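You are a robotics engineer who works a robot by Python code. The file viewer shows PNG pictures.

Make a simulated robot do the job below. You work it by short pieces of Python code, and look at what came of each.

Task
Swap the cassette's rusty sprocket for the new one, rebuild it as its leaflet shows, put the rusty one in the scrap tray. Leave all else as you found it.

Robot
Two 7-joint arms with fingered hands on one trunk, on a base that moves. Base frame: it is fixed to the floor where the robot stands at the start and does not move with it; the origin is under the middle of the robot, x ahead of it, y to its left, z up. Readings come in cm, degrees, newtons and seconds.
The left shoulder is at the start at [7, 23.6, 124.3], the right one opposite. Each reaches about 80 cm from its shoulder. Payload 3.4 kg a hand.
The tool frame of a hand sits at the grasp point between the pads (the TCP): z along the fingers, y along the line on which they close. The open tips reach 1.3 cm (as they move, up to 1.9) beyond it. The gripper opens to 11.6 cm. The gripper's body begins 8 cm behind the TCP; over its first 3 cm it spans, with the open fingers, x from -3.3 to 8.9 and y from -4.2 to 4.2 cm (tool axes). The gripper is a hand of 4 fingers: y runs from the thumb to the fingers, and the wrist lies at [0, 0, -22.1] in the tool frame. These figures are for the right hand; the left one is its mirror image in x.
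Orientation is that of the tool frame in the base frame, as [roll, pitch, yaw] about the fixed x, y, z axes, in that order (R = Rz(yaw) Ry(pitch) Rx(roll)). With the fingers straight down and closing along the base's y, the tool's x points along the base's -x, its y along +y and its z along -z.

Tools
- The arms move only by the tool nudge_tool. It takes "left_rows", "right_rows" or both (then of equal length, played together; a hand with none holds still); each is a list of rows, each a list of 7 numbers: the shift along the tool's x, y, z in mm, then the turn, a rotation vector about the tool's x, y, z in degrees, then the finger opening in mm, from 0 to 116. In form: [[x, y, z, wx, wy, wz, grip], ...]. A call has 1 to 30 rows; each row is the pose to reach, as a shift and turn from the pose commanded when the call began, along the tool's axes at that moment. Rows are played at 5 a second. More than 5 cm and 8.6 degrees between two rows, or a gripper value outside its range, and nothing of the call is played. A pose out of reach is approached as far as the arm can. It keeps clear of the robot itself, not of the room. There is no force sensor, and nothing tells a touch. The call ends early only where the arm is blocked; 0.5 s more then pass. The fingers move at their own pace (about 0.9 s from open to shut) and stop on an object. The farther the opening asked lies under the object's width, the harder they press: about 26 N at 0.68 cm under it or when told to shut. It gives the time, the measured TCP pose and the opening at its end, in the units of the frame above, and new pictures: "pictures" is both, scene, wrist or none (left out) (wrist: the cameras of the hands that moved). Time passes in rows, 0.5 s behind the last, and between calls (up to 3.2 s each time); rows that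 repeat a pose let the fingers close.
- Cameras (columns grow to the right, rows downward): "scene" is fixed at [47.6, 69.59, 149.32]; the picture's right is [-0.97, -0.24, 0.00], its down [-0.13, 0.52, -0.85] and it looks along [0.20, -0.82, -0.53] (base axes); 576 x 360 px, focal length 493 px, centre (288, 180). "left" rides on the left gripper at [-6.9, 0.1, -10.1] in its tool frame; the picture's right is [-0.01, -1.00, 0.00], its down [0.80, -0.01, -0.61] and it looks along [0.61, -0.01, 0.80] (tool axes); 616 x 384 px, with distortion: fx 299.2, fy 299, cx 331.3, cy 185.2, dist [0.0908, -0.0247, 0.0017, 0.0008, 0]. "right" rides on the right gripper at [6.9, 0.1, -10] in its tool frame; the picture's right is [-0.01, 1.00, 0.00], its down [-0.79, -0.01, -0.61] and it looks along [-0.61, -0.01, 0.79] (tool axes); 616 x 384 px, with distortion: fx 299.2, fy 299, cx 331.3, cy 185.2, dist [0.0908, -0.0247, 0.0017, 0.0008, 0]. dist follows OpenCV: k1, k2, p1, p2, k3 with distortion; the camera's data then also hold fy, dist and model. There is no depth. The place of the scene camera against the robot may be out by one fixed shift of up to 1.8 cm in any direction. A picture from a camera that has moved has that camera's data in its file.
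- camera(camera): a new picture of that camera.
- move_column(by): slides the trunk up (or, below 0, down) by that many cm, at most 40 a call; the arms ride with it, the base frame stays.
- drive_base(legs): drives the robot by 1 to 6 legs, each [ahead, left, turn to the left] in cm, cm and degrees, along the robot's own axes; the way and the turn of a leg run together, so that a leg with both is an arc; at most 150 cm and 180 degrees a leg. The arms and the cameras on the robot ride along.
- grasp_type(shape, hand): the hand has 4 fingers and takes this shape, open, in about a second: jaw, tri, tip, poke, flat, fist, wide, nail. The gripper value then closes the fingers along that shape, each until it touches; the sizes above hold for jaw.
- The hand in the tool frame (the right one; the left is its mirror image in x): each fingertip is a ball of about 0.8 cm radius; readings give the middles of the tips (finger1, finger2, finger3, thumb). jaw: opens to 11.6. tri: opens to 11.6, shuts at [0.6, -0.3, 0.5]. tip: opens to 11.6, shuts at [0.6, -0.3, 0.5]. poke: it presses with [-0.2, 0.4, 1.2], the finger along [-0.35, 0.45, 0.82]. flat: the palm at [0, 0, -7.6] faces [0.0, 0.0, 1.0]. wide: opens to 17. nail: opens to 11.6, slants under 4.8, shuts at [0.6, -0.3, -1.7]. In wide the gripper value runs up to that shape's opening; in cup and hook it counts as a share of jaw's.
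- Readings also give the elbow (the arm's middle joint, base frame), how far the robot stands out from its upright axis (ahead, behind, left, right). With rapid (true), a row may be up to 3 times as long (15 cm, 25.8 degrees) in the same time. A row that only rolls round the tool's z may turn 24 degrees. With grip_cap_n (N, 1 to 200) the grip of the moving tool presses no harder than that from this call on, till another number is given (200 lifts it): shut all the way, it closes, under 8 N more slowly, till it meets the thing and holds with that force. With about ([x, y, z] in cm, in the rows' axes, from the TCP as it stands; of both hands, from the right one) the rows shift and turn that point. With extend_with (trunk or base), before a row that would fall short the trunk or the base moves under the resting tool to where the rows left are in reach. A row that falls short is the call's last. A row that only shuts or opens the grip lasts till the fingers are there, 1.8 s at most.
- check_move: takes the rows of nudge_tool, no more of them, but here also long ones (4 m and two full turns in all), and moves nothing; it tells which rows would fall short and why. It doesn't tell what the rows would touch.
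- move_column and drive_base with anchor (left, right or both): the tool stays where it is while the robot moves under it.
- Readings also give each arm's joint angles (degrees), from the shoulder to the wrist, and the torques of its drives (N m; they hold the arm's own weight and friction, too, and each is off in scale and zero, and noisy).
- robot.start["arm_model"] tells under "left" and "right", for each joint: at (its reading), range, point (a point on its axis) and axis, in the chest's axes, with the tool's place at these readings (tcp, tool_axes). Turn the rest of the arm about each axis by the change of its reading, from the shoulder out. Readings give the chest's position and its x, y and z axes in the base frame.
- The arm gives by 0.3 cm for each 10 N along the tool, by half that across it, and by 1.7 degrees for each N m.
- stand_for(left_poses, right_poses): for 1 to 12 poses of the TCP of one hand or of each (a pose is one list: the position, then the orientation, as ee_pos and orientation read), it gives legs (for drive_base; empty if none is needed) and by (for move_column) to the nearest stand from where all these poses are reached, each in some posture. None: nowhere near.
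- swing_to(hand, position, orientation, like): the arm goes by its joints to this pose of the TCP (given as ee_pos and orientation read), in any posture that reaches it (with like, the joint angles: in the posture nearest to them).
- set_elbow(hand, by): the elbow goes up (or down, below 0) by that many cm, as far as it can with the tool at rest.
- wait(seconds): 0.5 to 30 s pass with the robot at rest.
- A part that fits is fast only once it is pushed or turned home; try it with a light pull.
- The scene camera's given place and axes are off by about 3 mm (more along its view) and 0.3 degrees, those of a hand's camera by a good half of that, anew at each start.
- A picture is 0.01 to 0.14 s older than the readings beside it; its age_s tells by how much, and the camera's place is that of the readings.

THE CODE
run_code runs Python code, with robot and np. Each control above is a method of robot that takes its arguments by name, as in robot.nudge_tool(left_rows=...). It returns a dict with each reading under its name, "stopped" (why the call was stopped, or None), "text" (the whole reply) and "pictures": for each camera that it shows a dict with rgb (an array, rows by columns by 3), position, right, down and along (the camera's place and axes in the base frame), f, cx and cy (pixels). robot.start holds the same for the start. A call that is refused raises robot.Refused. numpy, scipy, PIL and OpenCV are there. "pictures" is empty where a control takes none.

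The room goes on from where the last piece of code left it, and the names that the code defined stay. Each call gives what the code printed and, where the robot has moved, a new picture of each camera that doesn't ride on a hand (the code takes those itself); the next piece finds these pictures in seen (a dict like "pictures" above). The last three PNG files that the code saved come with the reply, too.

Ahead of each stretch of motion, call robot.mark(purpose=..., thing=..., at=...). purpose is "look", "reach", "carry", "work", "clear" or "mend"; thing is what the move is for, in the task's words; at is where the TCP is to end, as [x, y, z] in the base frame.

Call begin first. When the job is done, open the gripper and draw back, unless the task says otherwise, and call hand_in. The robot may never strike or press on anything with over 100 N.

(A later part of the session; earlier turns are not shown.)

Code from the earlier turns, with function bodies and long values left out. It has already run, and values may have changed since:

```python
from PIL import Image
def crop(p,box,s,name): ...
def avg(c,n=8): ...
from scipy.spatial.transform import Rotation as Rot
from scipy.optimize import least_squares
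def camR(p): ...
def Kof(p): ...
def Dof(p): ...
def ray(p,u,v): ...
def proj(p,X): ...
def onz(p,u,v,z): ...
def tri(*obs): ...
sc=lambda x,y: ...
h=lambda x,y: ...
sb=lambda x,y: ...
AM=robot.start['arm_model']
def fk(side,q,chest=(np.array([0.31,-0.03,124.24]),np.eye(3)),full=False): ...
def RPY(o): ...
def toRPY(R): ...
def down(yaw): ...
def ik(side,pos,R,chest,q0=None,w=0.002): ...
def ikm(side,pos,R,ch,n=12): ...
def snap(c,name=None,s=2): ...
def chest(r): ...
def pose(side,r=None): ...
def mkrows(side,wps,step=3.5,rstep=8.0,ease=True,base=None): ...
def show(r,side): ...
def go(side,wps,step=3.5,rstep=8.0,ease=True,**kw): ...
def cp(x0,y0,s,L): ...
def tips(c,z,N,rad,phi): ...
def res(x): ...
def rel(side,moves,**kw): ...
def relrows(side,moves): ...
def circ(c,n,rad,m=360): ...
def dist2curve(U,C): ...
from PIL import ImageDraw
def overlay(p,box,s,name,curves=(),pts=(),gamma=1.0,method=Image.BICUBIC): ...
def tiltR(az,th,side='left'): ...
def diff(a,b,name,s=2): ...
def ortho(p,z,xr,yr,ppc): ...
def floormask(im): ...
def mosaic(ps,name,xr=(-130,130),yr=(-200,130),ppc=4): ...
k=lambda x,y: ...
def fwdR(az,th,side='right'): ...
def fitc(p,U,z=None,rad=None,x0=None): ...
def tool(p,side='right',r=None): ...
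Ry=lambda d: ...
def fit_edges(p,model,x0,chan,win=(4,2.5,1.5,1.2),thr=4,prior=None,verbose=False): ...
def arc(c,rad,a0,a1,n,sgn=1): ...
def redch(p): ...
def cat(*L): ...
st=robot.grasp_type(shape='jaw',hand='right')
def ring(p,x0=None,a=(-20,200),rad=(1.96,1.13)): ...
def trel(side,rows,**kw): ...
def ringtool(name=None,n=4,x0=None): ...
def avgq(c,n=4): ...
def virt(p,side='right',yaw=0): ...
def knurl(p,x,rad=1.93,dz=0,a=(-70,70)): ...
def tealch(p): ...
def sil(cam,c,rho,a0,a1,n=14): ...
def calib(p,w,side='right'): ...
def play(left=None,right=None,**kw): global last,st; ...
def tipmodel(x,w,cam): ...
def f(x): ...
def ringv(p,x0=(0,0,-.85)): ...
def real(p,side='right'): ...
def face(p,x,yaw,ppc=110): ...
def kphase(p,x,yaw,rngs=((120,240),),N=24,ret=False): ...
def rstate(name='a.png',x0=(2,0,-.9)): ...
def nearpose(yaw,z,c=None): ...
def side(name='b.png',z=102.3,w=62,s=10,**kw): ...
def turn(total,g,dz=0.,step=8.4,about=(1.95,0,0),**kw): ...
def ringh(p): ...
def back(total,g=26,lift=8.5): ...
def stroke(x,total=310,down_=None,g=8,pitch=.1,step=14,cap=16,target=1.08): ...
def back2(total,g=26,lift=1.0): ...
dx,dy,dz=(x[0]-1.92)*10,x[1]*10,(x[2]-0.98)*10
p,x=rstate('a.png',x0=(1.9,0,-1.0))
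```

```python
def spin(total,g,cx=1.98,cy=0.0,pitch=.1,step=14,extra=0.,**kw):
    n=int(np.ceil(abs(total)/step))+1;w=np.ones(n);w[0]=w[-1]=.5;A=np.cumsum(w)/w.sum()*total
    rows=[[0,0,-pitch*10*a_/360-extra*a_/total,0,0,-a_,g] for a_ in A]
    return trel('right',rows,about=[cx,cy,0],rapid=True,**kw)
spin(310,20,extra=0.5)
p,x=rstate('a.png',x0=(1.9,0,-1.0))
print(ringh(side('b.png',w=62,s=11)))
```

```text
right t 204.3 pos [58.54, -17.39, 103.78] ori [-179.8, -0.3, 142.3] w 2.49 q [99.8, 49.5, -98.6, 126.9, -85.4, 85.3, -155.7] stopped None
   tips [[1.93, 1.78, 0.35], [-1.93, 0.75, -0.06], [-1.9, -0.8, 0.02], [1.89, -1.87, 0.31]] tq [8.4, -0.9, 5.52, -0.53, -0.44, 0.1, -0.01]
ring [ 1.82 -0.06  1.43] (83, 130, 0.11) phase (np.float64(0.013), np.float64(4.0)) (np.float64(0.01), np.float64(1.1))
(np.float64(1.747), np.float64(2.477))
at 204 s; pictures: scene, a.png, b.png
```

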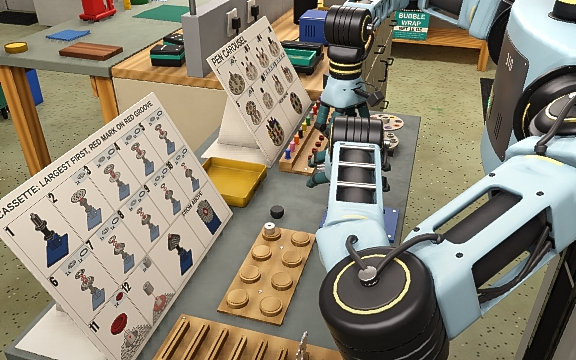

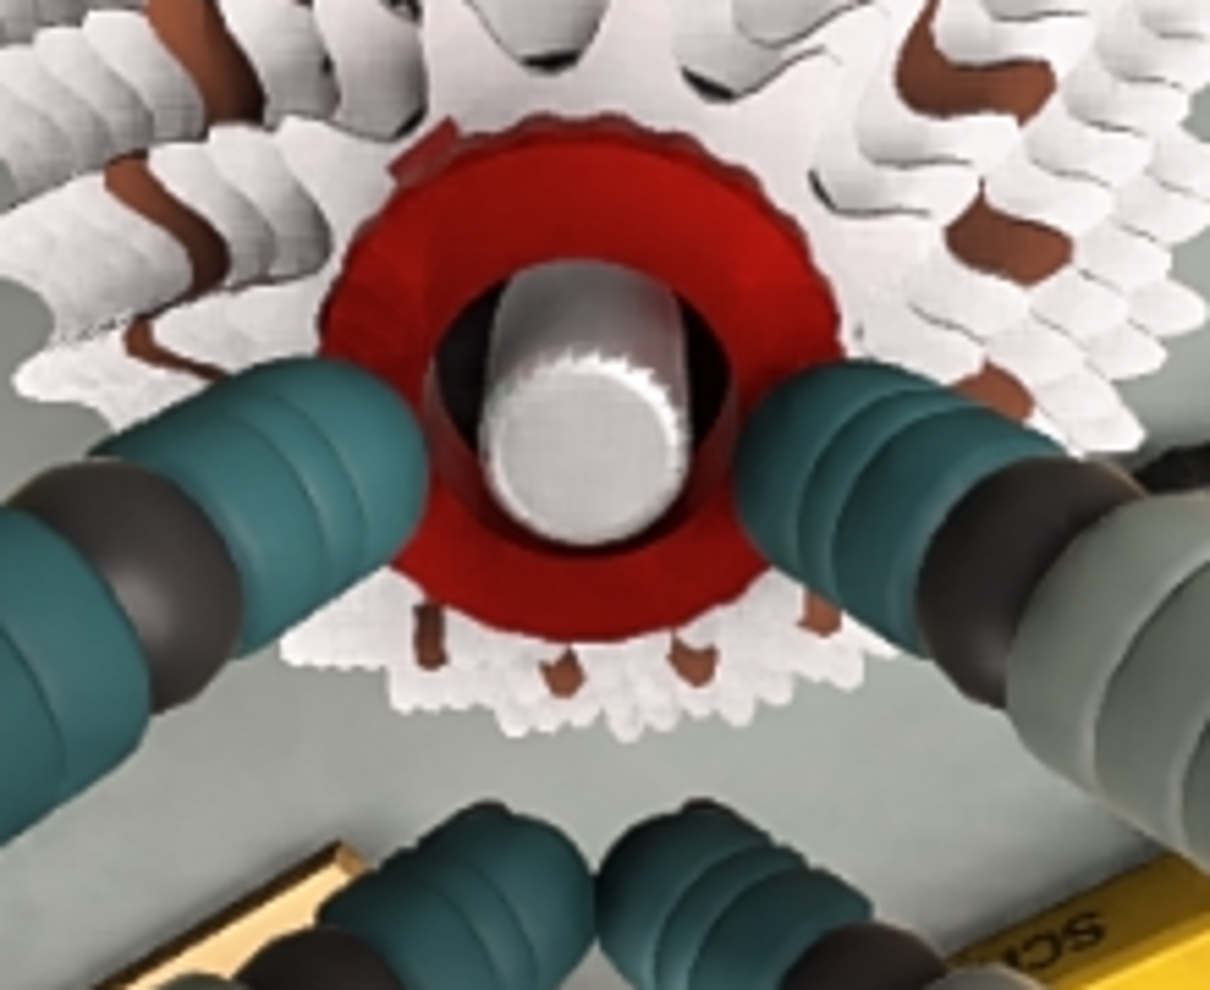

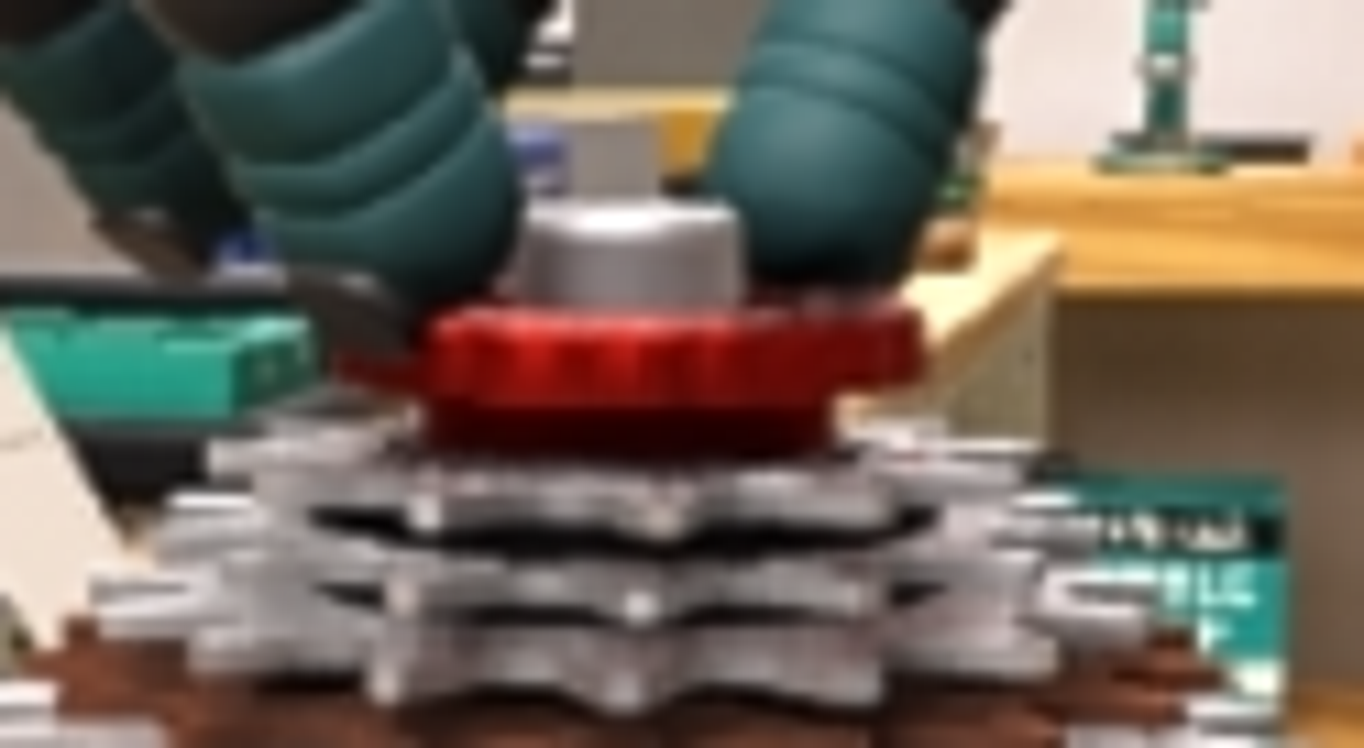

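```python
robot.mark(purpose='work',thing='lockring',at=[58.5,-17.4,104.3])
trel('right',[[-.5,0,-2.5,0,0,0,12],[-.5,0,-5,0,0,0,12],[-.5,0,-7,0,0,0,12]],grip_cap_n=14)
p,x=rstate('a.png',x0=(1.9,0,-1.4))
print(ringh(side('b.png',w=62,s=11)))
```

```text
right t 205.6 pos [58.59, -17.37, 104.17] ori [-179.7, 0.0, 142.0] w 2.5 q [100.3, 49.5, -98.2, 126.8, -84.9, 85.9, -155.4] stopped None
   tips [[1.93, 1.78, 0.35], [-1.91, 1.09, 0.09], [-1.93, -1.07, 0.11], [1.89, -1.87, 0.31]] tq [10.91, -1.24, 8.82, -0.55, -0.11, 0.06, 0.12]
ring [ 1.79 -0.05  1.54] (81, 130, 0.11) phase (np.float64(0.025), np.float64(3.3)) (np.float64(0.009), np.float64(14.5))
(np.float64(2.021), np.float64(2.718))
at 206 s; pictures: scene, a.png, b.png
```

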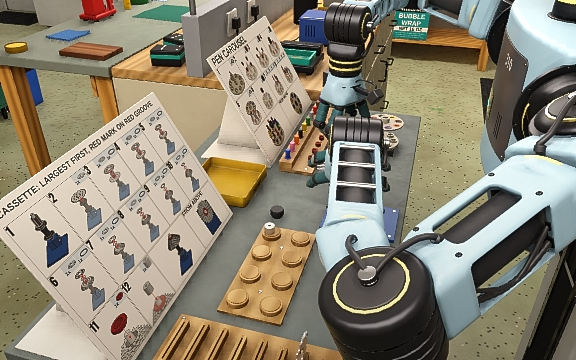

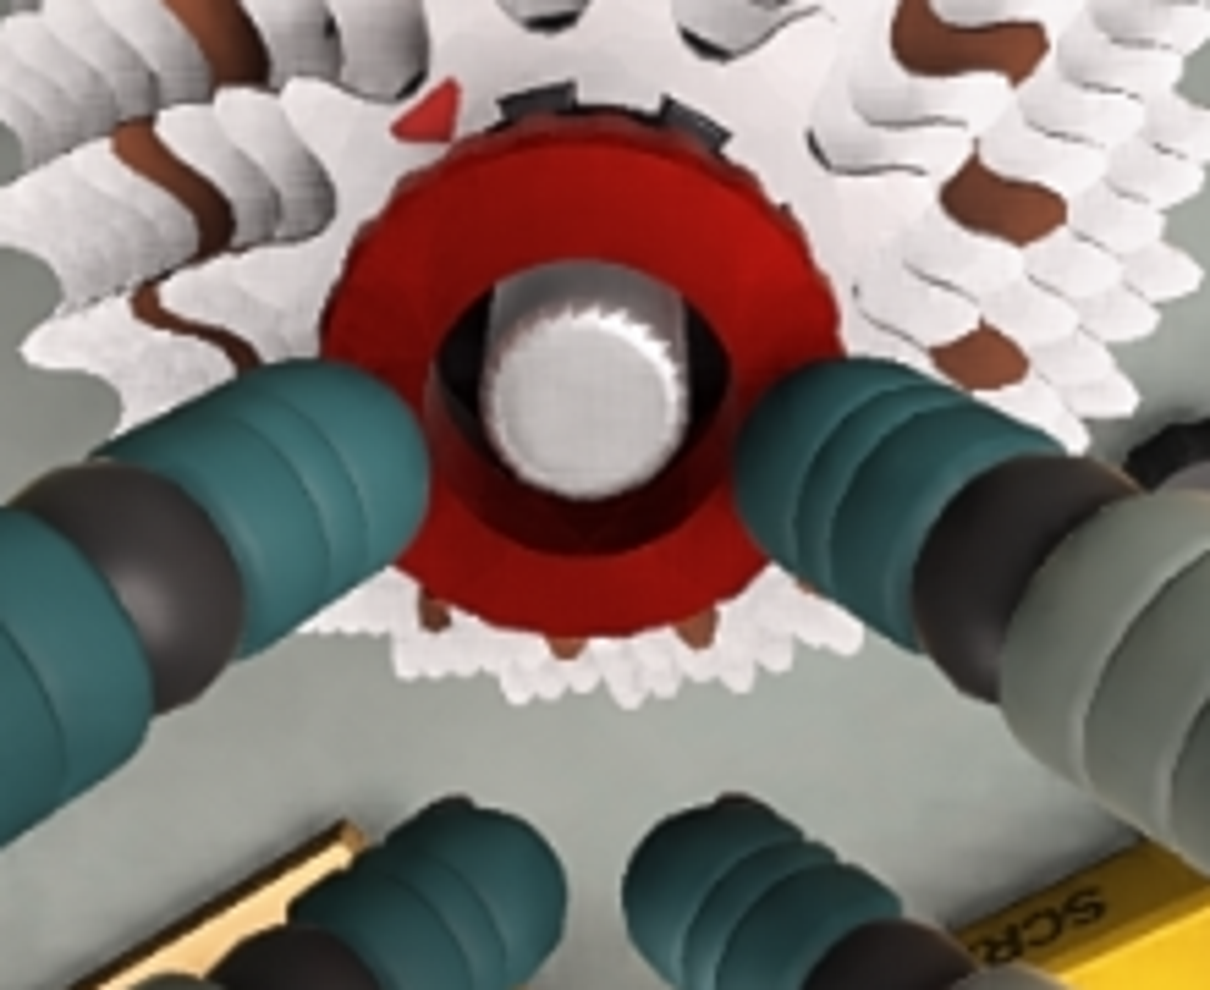

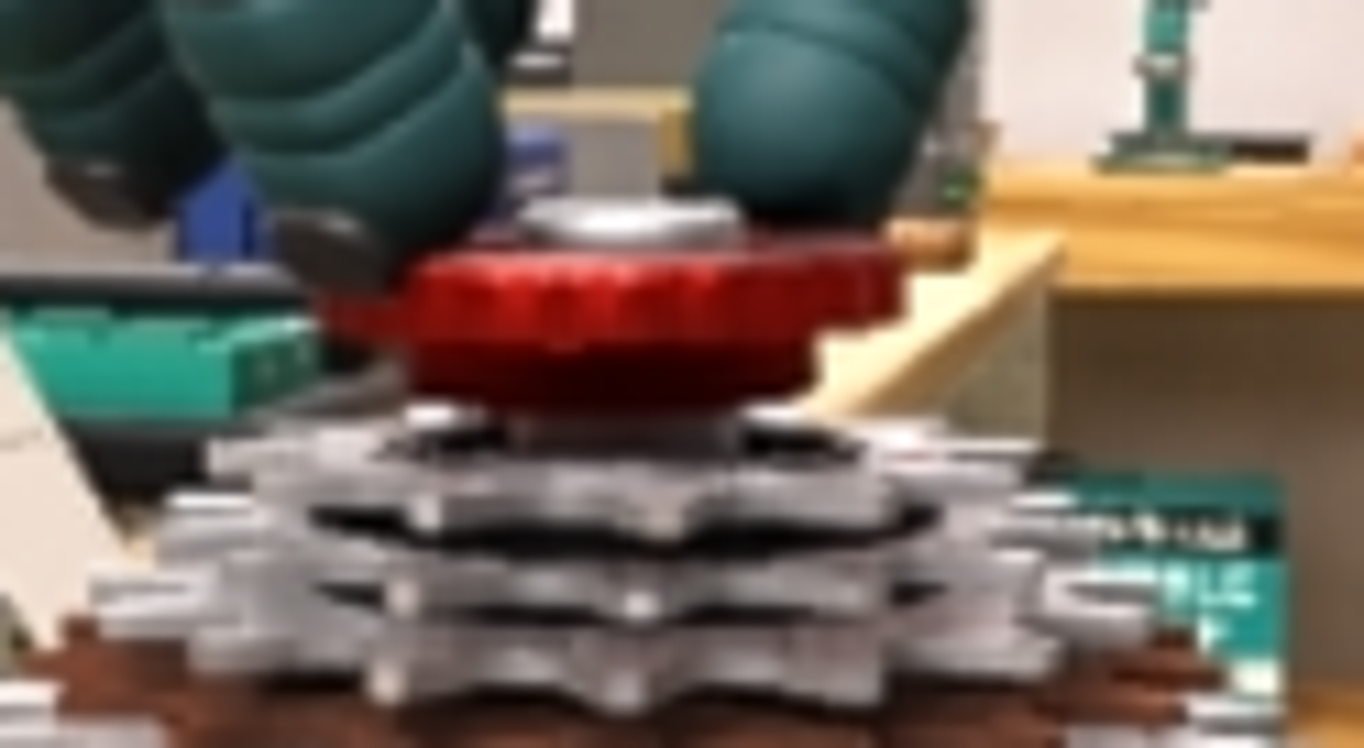

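```python
PADS={'N0':(64.1,-5.4),'N1':(64.3,0.8),'N2':(64.55,7.0),'N3':(64.9,13.1),'F0':(70,-5.5),'F1':(70.3,0.6),'F2':(70.6,6.7),'F3':(70.9,12.9)}
P0,R0=pose('right')
def np_(yaw,z,c): return nearpose(yaw,z,np.array(c,float))
wps=[(P0+[0,0,1.2],R0,12,0.8),(P0+[0,0,3.0],R0,12,1.2),(*np_(115,107.8,(62,-17.5)),12),(*np_(70,107.3,(68,-16.5)),12),(*np_(30,105,(71.5,-10)),12),(*np_(10,99,(71.5,0)),12),(*np_(0,93.0,(70.8,6.7)),12,2.5)]
rows=mkrows('right',wps,step=3.0,rstep=8.0);print(len(rows))
print(robot.check_move(right_rows=rows)['text'][:900])
```

```text
26
every row is in reach
right fingertips at the last pose, as now bent (base frame): [[70.8, 4.9, 92.7], [67.0, 5.6, 92.9], [67.0, 7.8, 92.9], [70.8, 8.6, 92.7]]
at 206 s; pictures: scene
```

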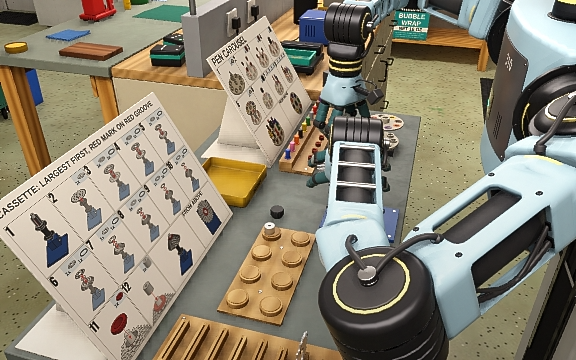

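```python
def seg(a,b,n=12): return np.linspace(a,b,n)
def blobs(side,q,g=5.):
    p,R,pts=fk(side,q,chest(st),True);sx=1 if side=='right' else -1;B=[]
    T=lambda v:p+R@np.array([v[0]*sx,v[1],v[2]],float)
    B+=[(x,4.6,'fore') for x in seg(pts[3],pts[5])]+[(x,4.2,'body') for x in seg(T([0,0,-12]),T([0,0,-22]),5)]+[(T([6.9,0,-11]),2.6,'cam')]
    for fx in (-1.9,1.9):
        for sy in(-1,1):
            B+=[(x,1.0,'fing') for x in np.r_[seg(T([fx,sy*(g/2+.8),.5]),T([fx,sy*(g/2+3.),-3.5]),4),seg(T([fx,sy*(g/2+3.),-3.5]),T([fx,sy*3,-9]),4)]]
    return B
def gap(A,B): return min((round(float(np.linalg.norm(a[0]-b[0])-a[1]-b[1]),1),a[2],b[2]) for a in A for b in B)
BL=blobs('left',st['left_joint angles'],11.6);q=st['right_joint angles']
for w in wps+[(*np_(0,89.3,(70.8,6.7)),),(*np_(-90,88.3,(70.9,12.9)),)]:
    q,e=ik('right',w[0],w[1],chest(st),q);print(np.round(w[0],1),np.round(q),round(e,2),gap(blobs('right',q,3),BL))
```

```text
[ 58.6 -17.4 105.4] [ 101.   50.  -97.  126.  -83.   87. -156.] 0.0 (5.6, 'fing', 'fing')
[ 58.6 -17.4 107.2] [ 103.   50.  -96.  126.  -80.   89. -156.] 0.0 (6.4, 'fing', 'fing')
[ 62.8 -19.2 107.8] [ 104.   50.  -97.  117.  -80.   89. -138.] 0.0 (8.2, 'fing', 'fing')
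[ 67.4 -18.3 107.3] [104.  43. -99. 105. -80.  88. -99.] 0.0 (7.9, 'fing', 'fing')
[ 69.9 -11.  105. ] [ 101.   27. -101.   93.  -80.   84.  -56.] 0.0 (3.0, 'fing', 'fing')
[69.6 -0.3 99. ] [  95.    6. -103.   77.  -82.   78.  -31.] 0.0 (2.6, 'fing', 'fing')
[68.9  6.7 93. ] [  86.  -10. -106.   58.  -85.   75.  -22.] 0.0 (4.3, 'fore', 'body')
[68.9  6.7 89.3] [  82.  -12. -109.   54.  -86.   72.  -24.] 0.0 (1.6, 'fore', 'fing')
[70.9 14.8 88.3] [  70.  -20.  -90.   41. -109.   73.   63.] 3.62 (-1.0, 'fore', 'fing')
at 206 s; pictures: none, as the robot has not moved
```

```python
p=avgq('right',4);Image.fromarray(p['rgb']).resize((1232,768),Image.BICUBIC).save('a.png')
ps=avgq('scene',4)
def grid(img,xr,yr,ppc,step=5):
    im=Image.fromarray(img);d=ImageDraw.Draw(im)
    for x_ in np.arange(np.ceil(xr[0]/step)*step,xr[1],step): d.line([(0,(xr[1]-x_)*ppc),(im.width,(xr[1]-x_)*ppc)],fill='cyan');d.text((2,(xr[1]-x_)*ppc),f'{x_:g}',fill='yellow')
    for y_ in np.arange(np.ceil(yr[0]/step)*step,yr[1],step): d.line([((yr[1]-y_)*ppc,0),((yr[1]-y_)*ppc,im.height)],fill='cyan');d.text(((yr[1]-y_)*ppc+2,2),f'{y_:g}',fill='yellow')
    return im
xr,yr=(42,95),(-45,20)
grid(ortho(p,85.7,xr,yr,14),xr,yr,14).save('b.png');grid(ortho(ps,85.7,xr,yr,14),xr,yr,14).save('c.png')
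```

```text
at 206 s; pictures: a.png, b.png, c.png
```

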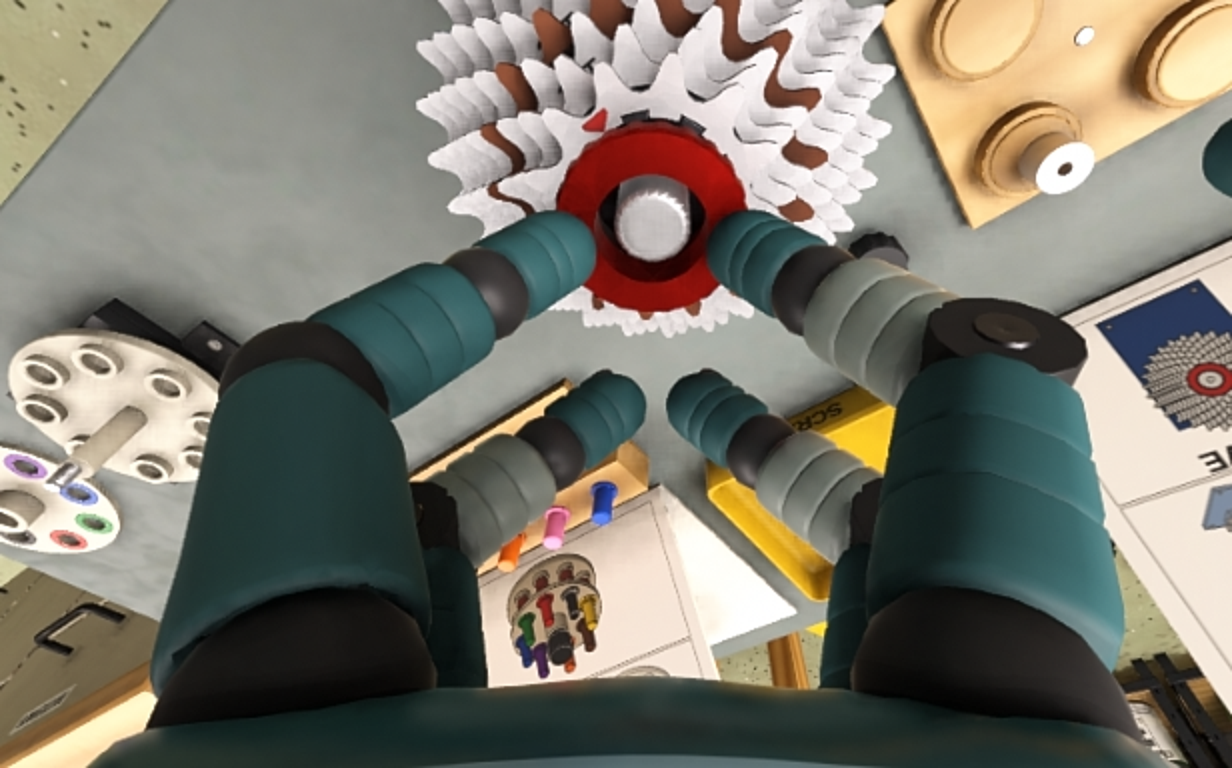

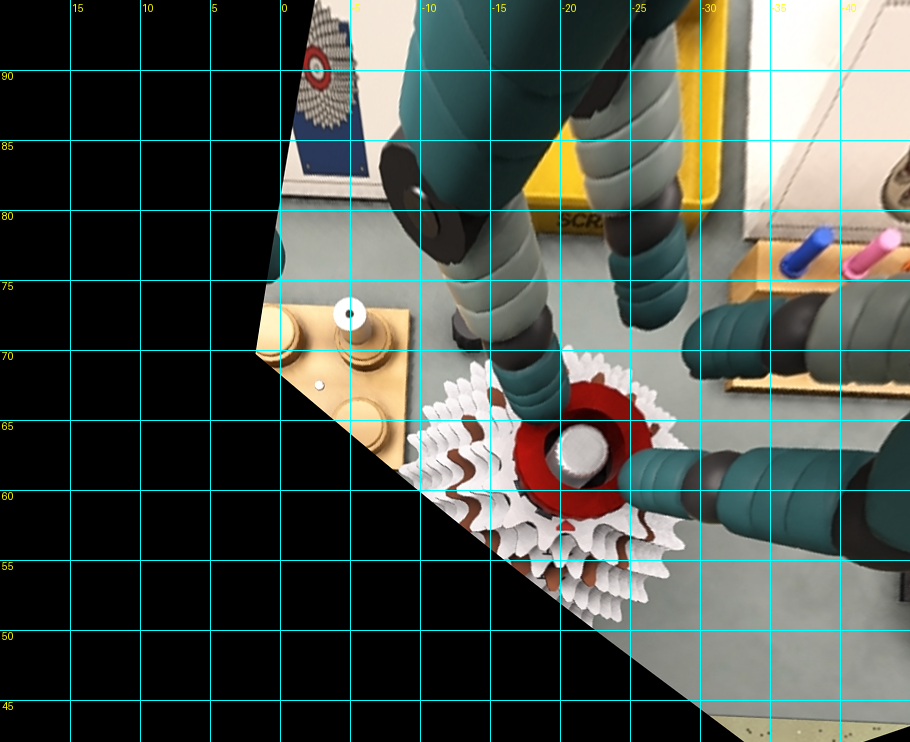

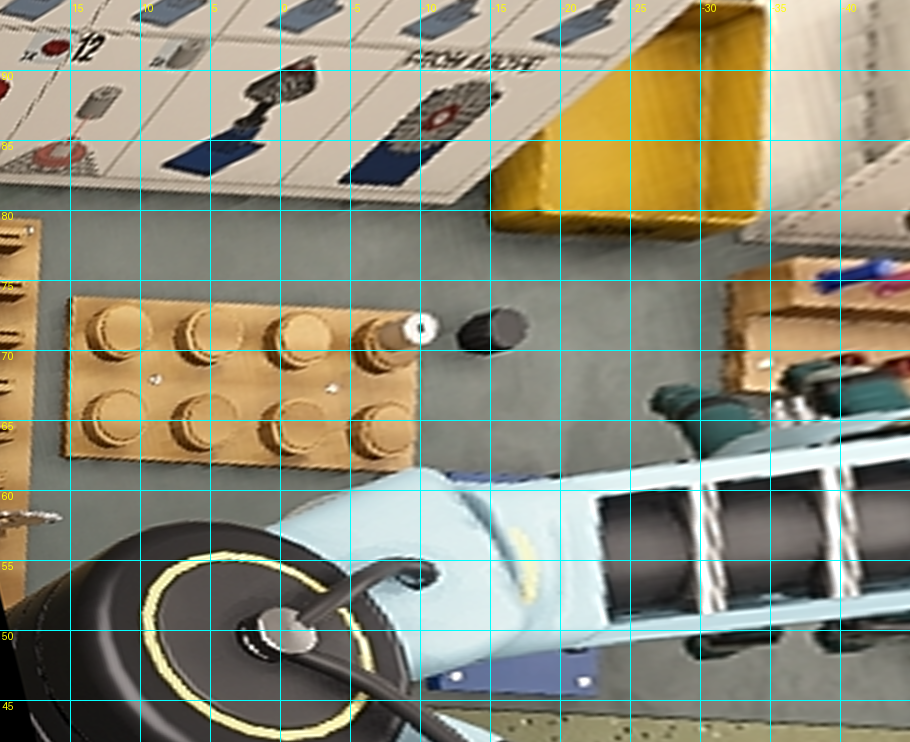

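```python
P0,R0=pose('right');PL,RL=pose('left')
wr=[(P0+[0,0,1.2],R0,12,0.7),(P0+[0,0,3.0],R0,12,0.9),(*np_(135,108,(58,-14.5)),12,1.5),(*np_(112,106.5,(62.5,-5)),12),(*np_(98,100,(64.3,0.3)),12),(*np_(90,92.3,(64.3,0.8)),12,2.5)]
rr=mkrows('right',wr,step=3.0,rstep=6.0)
wl=[((57.5,4,103),RPY([180,-35,-85]),90),((58.5,15,102.5),RPY([180,-17,-89]),60),((57.1,24.3,100.5),RPY([180,0,-92.4]),36)]
rl=mkrows('left',wl,step=3.5,rstep=6.0);print(len(rr),len(rl))
n=max(len(rr),len(rl));rl2=rl+[rl[-1]]*(n-len(rl))
print(robot.check_move(right_rows=rr,left_rows=rl2)['text'][:900])
def rowpose(side,row,base=None):
    p,R=base or pose(side);return p+R@np.array(row[:3])/10,R@Rot.from_rotvec(np.radians(row[3:6])).as_matrix()
ql,qr=st['left_joint angles'],st['right_joint angles']
for i in range(0,n,2):
    ql,e1=ik('left',*rowpose('left',rl2[i]),chest(st),ql);qr,e2=ik('right',*rowpose('right',rr[i]),chest(st),qr)
    print(i,np.round(ql),round(e1,2),np.round(fk('left',ql,chest(st),True)[2][3]),np.round(qr),round(e2,2),gap(blobs('right',qr,3),blobs('left',ql,rl2[i][6]/10)))
print(AM['left']['range'],AM['right']['range'])
```

```text
16 11
every row is in reach
left fingertips at the last pose, as now bent (base frame): [[50.6, 26.3, 100.0], [50.4, 22.5, 100.0], [63.6, 22.0, 100.1], [63.7, 25.8, 100.1]]
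right fingertips at the last pose, as now bent (base frame): [[66.1, 0.8, 92.0], [65.4, -3.0, 92.2], [63.2, -3.0, 92.2], [62.4, 0.8, 92.0]]
0 [  65.   53.  -81.  135. -107.   47.   88.] 0.0 [ 46.  40. 118.] [ 100.   50.  -98.  126.  -84.   86. -156.] 0.0 (6.5, 'fing', 'fing')
2 [ 68.  62. -78. 135. -94.  55.  75.] 0.0 [ 44.  43. 120.] [ 102.   50.  -97.  126.  -82.   88. -156.] 0.0 (12.3, 'fing', 'fing')
4 [ 71.  68. -77. 133. -87.  65.  65.] 0.0 [ 41.  44. 122.] [ 103.   48.  -95.  124.  -80.   89. -152.] 0.0 (17.7, 'fing', 'fing')
6 [ 74.  72. -77. 131. -85.  76.  58.] 0.0 [ 40.  45. 123.] [ 103.   38.  -96.  117.  -80.   88. -139.] 0.0 (18.5, 'cam', 'body')
8 [ 75.  77. -78. 132. -90.  84.  54.] 0.0 [ 38.  46. 123.] [ 102.   27.  -96.  107.  -80.   86. -126.] 0.0 (16.9, 'cam', 'body')
10 [ 74.  80. -79. 133. -95.  88.  50.] 0.0 [ 36.  47. 124.] [  98.   19.  -99.   99.  -83.   82. -115.] 0.0 (15.5, 'cam', 'body')
12 [ 74.  80. -79. 133. -95.  88.  50.] 0.0 [ 36.  47. 124.] [  94.   12. -102.   93.  -87.   78. -107.] 0.0 (13.5, 'cam', 'body')
14 [ 74.  80. -79. 133. -95.  88.  50.] 0.0 [ 36.  47. 124.] [  89.   11. -106.   90.  -91.   74. -102.] 0.0 (13.1, 'cam', 'fing')
[[-66.0, 170.0], [-23.0, 147.0], [-147.0, 147.0], [2.0, 144.0], [-164.0, 164.0], [-115.0, 115.0], [-172.0, 172.0]] [[-66.0, 170.0], [-23.0, 147.0], [-147.0, 147.0], [2.0, 144.0], [-164.0, 164.0], [-115.0, 115.0], [-172.0, 172.0]]
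at 206 s; pictures: scene
```

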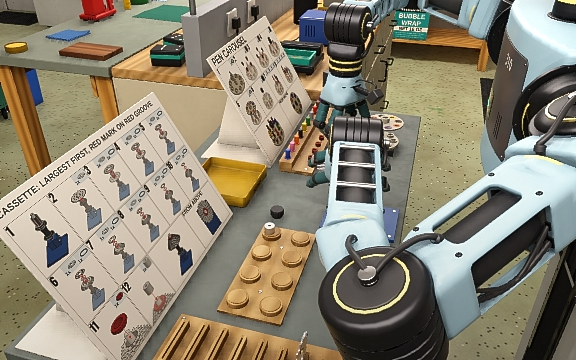

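```python
robot.mark(purpose='carry',thing='lockring',at=[64.3,-1.1,92.3])
play(left=rl,right=rr)
p=avgq('right',8);x,q_=ringv(p,(1.8,0,-1.5));print(x,q_)
Image.fromarray(p['rgb']).resize((1232,768),Image.BICUBIC).save('a.png')
pl=avgq('left',6);Image.fromarray(pl['rgb']).resize((1232,768),Image.BICUBIC).save('b.png')
```

```text
left t 210.2 pos [57.07, 24.17, 100.53] ori [-179.9, 0.0, -92.1] w 3.51 q [72.1, 80.1, -77.6, 133.6, -95.9, 88.3, 51.0] stopped None
   tips [[-2.0, 2.49, 0.52], [1.89, 2.54, 0.49], [1.88, -2.53, 0.48], [-1.84, -2.63, 0.54]] tq [6.4, 0.79, 6.56, 0.52, -0.04, -0.11, -0.09]
right t 210.2 pos [64.43, -1.07, 92.44] ori [180.0, 0.0, 90.3] w 2.34 q [88.1, 9.8, -107.2, 89.4, -92.0, 72.5, -100.1] stopped None
   tips [[1.97, 1.8, 0.41], [-1.88, 1.18, 0.26], [-1.97, -1.24, 0.2], [1.9, -1.89, 0.42]] tq [13.57, -0.04, 9.4, 0.16, -0.14, -0.02, 0.0]
[ 1.8  -0.06  1.53] (56, 130, 0.1)
at 210 s; pictures: scene, a.png, b.png
```

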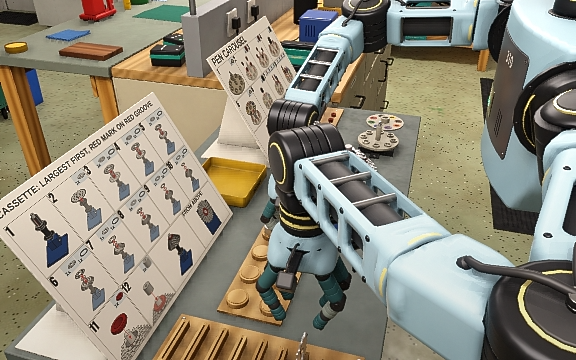

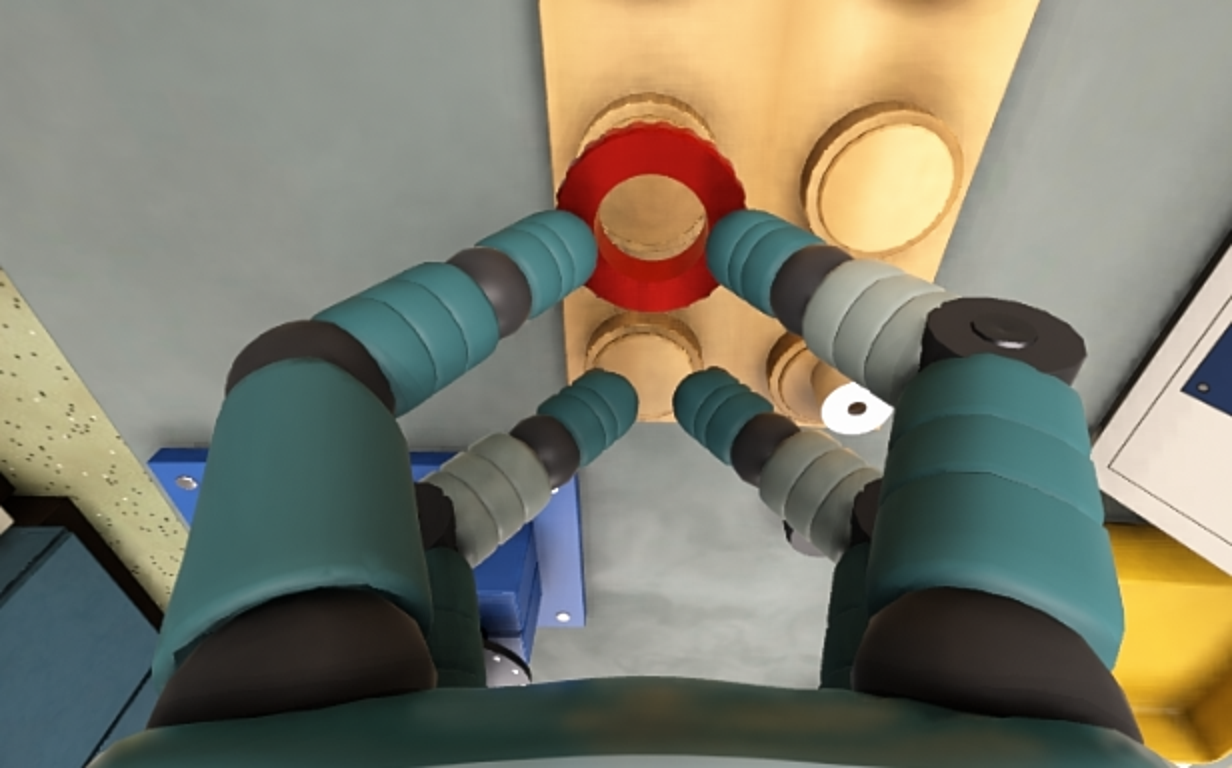

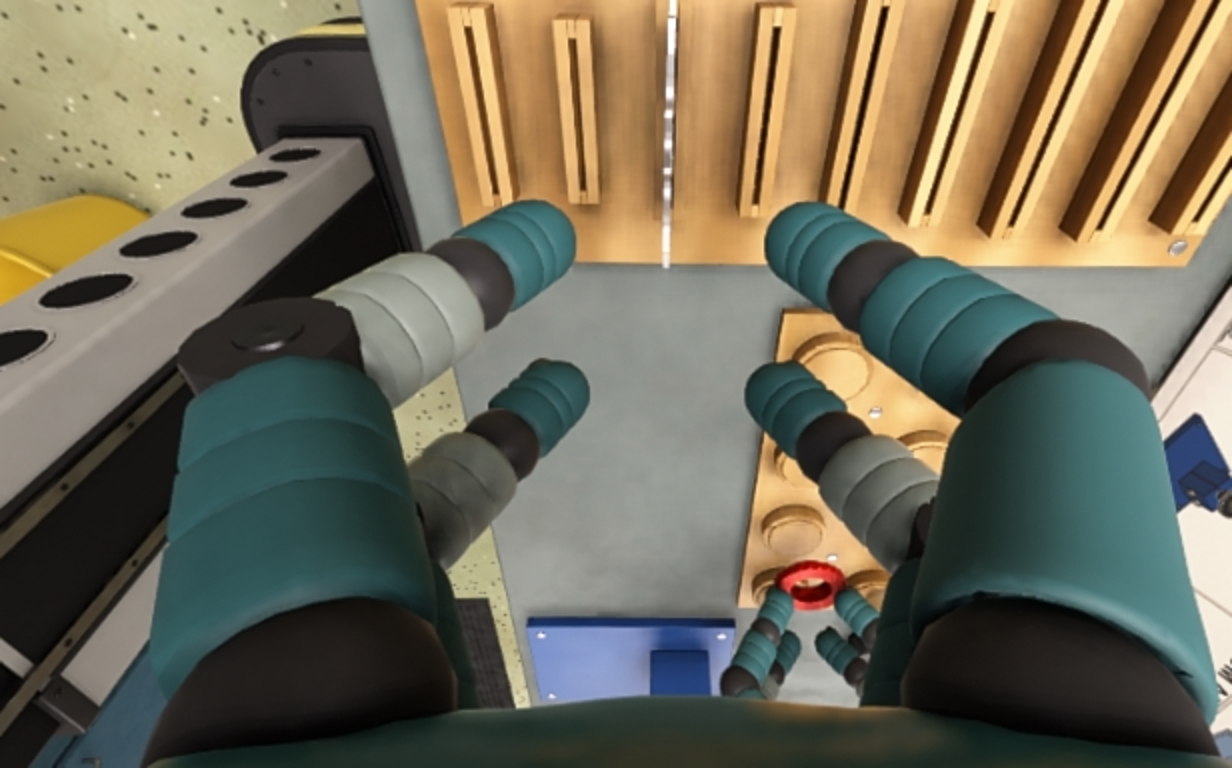

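```python
pr=real(p)
cur=[]
for k in ['N0','N1','F0','F1']:
    c=PADS[k];cur+=[circ([*c,87.25],[0,0,1],1.62),circ([*c,87.05],[0,0,1],1.94)]
overlay(pr,(270,30,500,230),5.5,'a.png',cur)
overlay(pr,(385,35,495,140),10,'b.png',gamma=1.6)
overlay(pl,(370,240,450,340),10,'c.png')
```

```text
at 210 s; pictures: a.png, b.png, c.png
```

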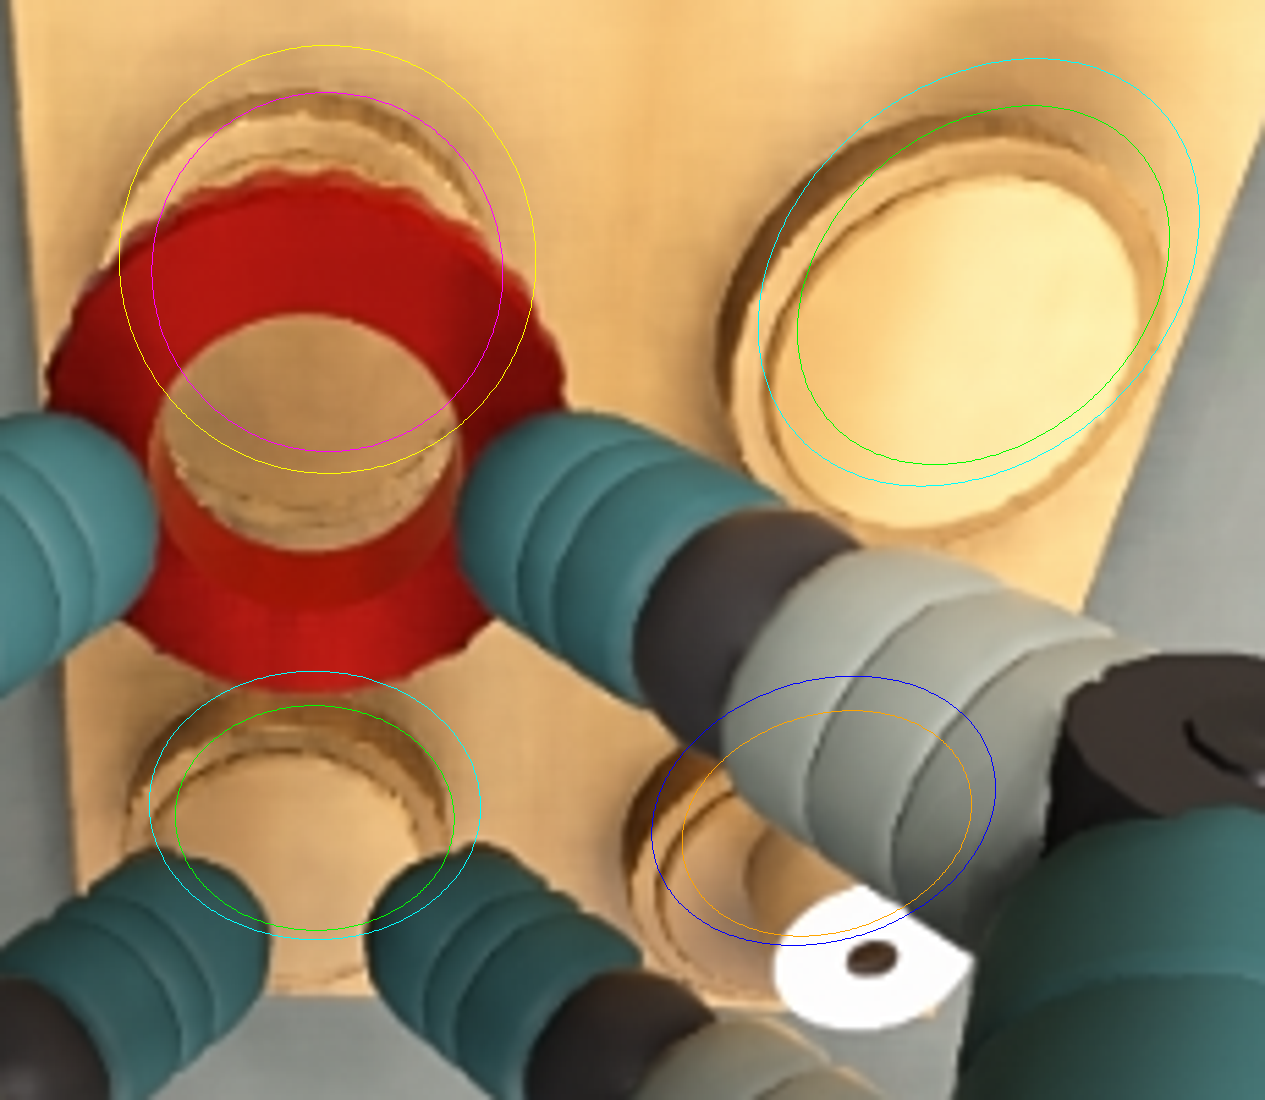

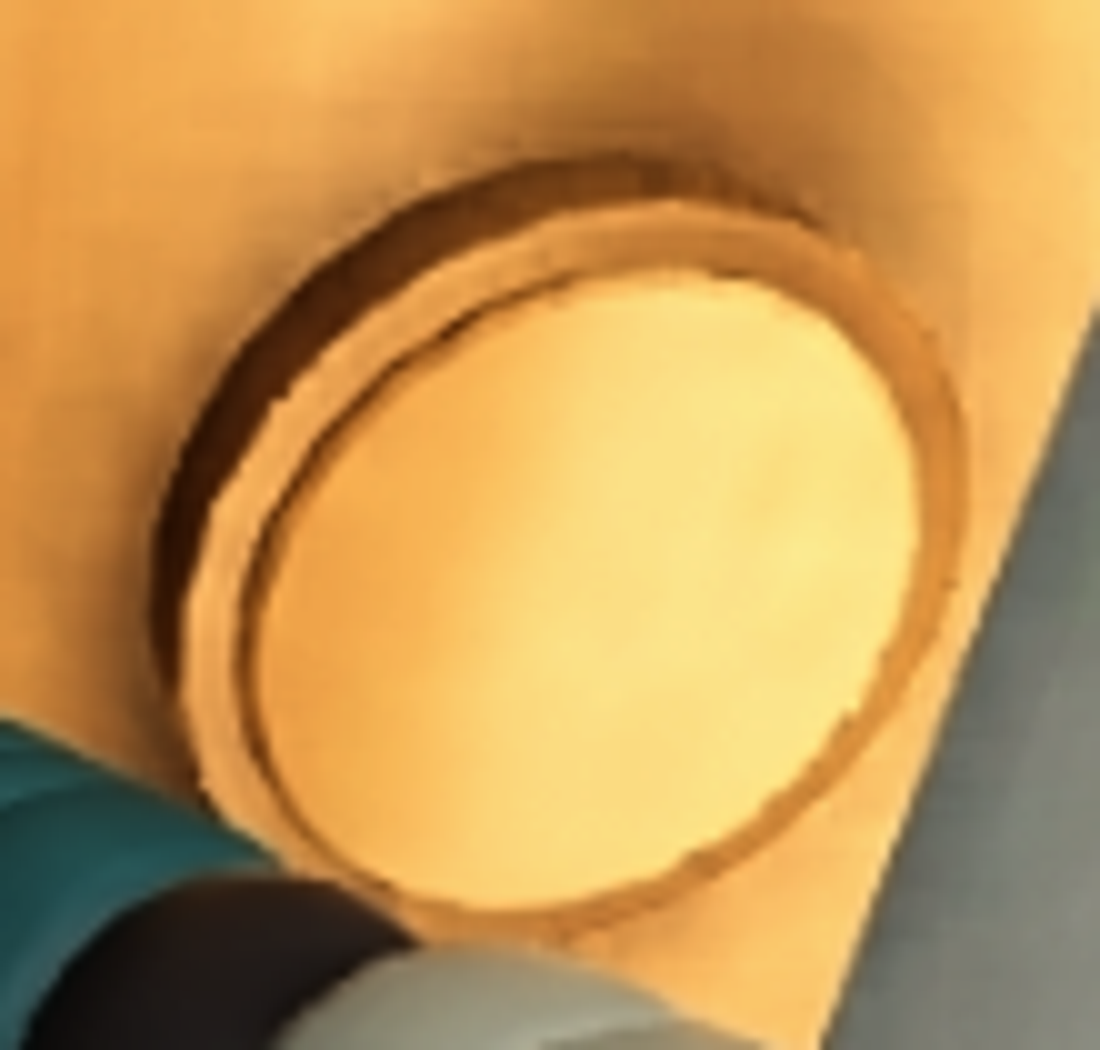

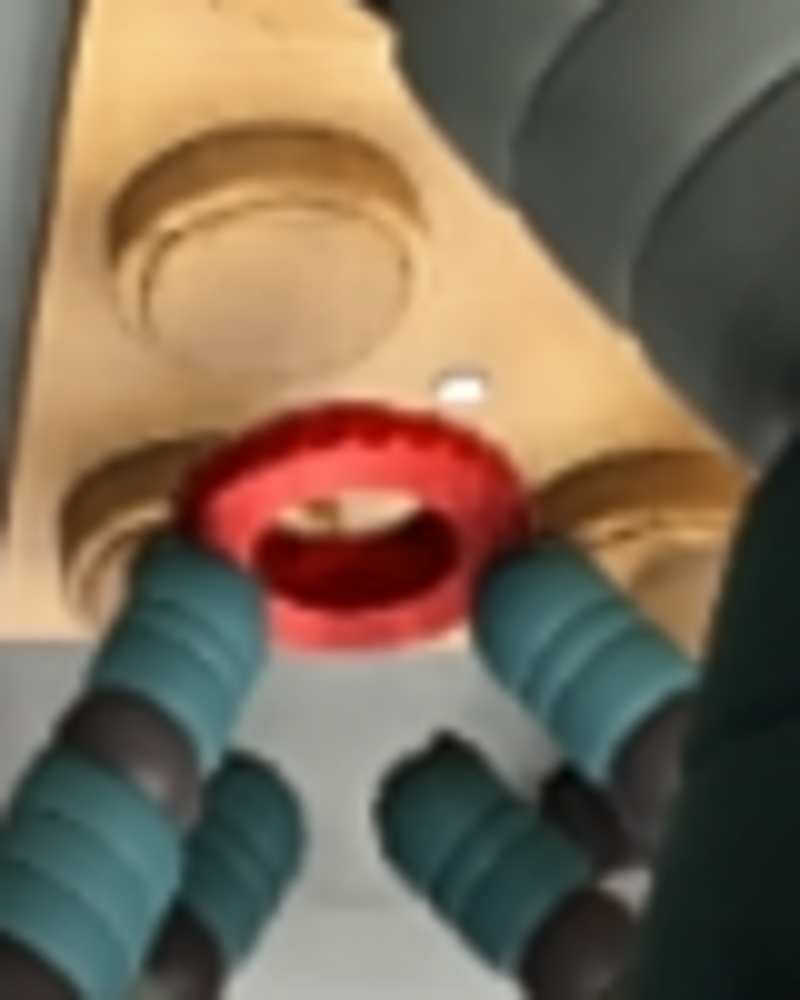

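```python
def un(P_,box,s): return [((u/s)+box[0]-.5,(v/s)+box[1]-.5) for u,v in P_]
b=(385,35)
boss=un([(255,660),(280,540),(340,440),(440,345),(560,290),(660,270),(760,290),(860,370),(915,480),(915,580),(860,700),(760,810),(640,885),(500,912),(390,885),(290,790)],b,10)
sh=un([(185,640),(210,520),(280,400),(400,290),(540,220),(660,200),(780,220),(880,280),(955,400),(968,500),(950,600),(870,740),(740,860),(600,925)],b,10)
ba=un([(150,570),(190,420),(300,285),(450,185),(620,152)],b,10)
for z in (87.0,87.25,87.5): print(z,fitc(pr,boss,z=z),fitc(pr,sh,z=z-.12))
def f(x): return np.r_[dist2curve(boss,proj(pr,circ([x[0],x[1],87.25],[0,0,1],x[2]))),dist2curve(sh,proj(pr,circ([x[0],x[1],x[4]],[0,0,1],x[3]))),dist2curve(ba,proj(pr,circ([x[0],x[1],x[5]],[0,0,1],x[3])))]
s_=least_squares(f,[70,0,1.6,1.95,87.1,86.4]);print(s_.x,np.std(s_.fun))
b=(270,30)
n1=un([(205,180),(250,155),(300,148),(360,158),(400,180),(200,470),(260,500),(330,505),(400,488)],b,5.5)
n0=un([(160,835),(185,790),(240,760),(290,753),(350,770),(400,810),(420,850)],b,5.5)
for nm,U in (('N1',n1),('N0',n0)):
    g=lambda x:dist2curve(U,proj(pr,circ([x[0],x[1],87.25],[0,0,1],s_.x[2])))
    r_=least_squares(g,np.array(PADS[nm])-[.25,.5]);print(nm,r_.x,np.std(r_.fun))
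n2=un([(145,295),(170,245),(230,212),(300,203),(370,222),(408,265),(395,320),(340,362),(260,378),(190,360)],(370,240),10)
print('left cam N2',fitc(real(pl,'left'),n2,z=87.25),fitc(pl,n2,z=87.25))
P,R=pose('right');print('ring',P+R@x)
```

```text
87.0 (array([70.28, -0.12,  1.68]), 0.45) (array([70.24, -0.11,  1.98]), 0.17)
87.25 (array([70.19, -0.02,  1.65]), 0.45) (array([70.15, -0.01,  1.95]), 0.17)
87.5 (array([70.09,  0.07,  1.63]), 0.45) (array([70.06,  0.08,  1.92]), 0.17)
[70.18 -0.03  1.65  1.95 87.06 86.1 ] 0.36886467869577466
N1 [64.1   0.29] 0.4351111271662151
N0 [63.76 -6.11] 0.6427739531654159
left cam N2 (array([64.38, -0.04,  1.63]), 0.21) (array([64.38, -0.04,  1.63]), 0.21)
ring [64.36  0.73 90.91]
at 210 s; pictures: none, as the robot has not moved
```

```python
robot.mark(purpose='carry',thing='lockring',at=[64.2,-1.55,89.35])
rel('right',[(-.1,-.25,-.9,0,12),(-.2,-.48,-2.0,0,12),(-.2,-.48,-2.7,0,12),(-.2,-.48,-3.1,0,12)])
p=avgq('right',8);x,q_=ringv(p,(1.8,0,-1.5));print(x,q_)
overlay(p,(220,30,500,230),4.5,'a.png')
pl=avgq('left',6);overlay(pl,(360,230,450,330),10,'c.png')
```

```text
right t 211.6 pos [64.12, -1.51, 89.7] ori [179.9, -0.3, 90.2] w 2.43 q [85.3, 9.9, -109.2, 88.2, -94.3, 69.6, -100.4] stopped None
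   tips [[1.86, 1.78, 0.3], [-1.85, 0.8, -0.01], [-1.9, -0.79, 0.06], [1.84, -1.78, 0.31]] tq [8.9, -0.53, 4.41, -0.03, -0.3, -0.18, 0.1]
[ 1.8  -0.06  1.42] (54, 130, 0.1)
at 212 s; pictures: scene, a.png, c.png
```

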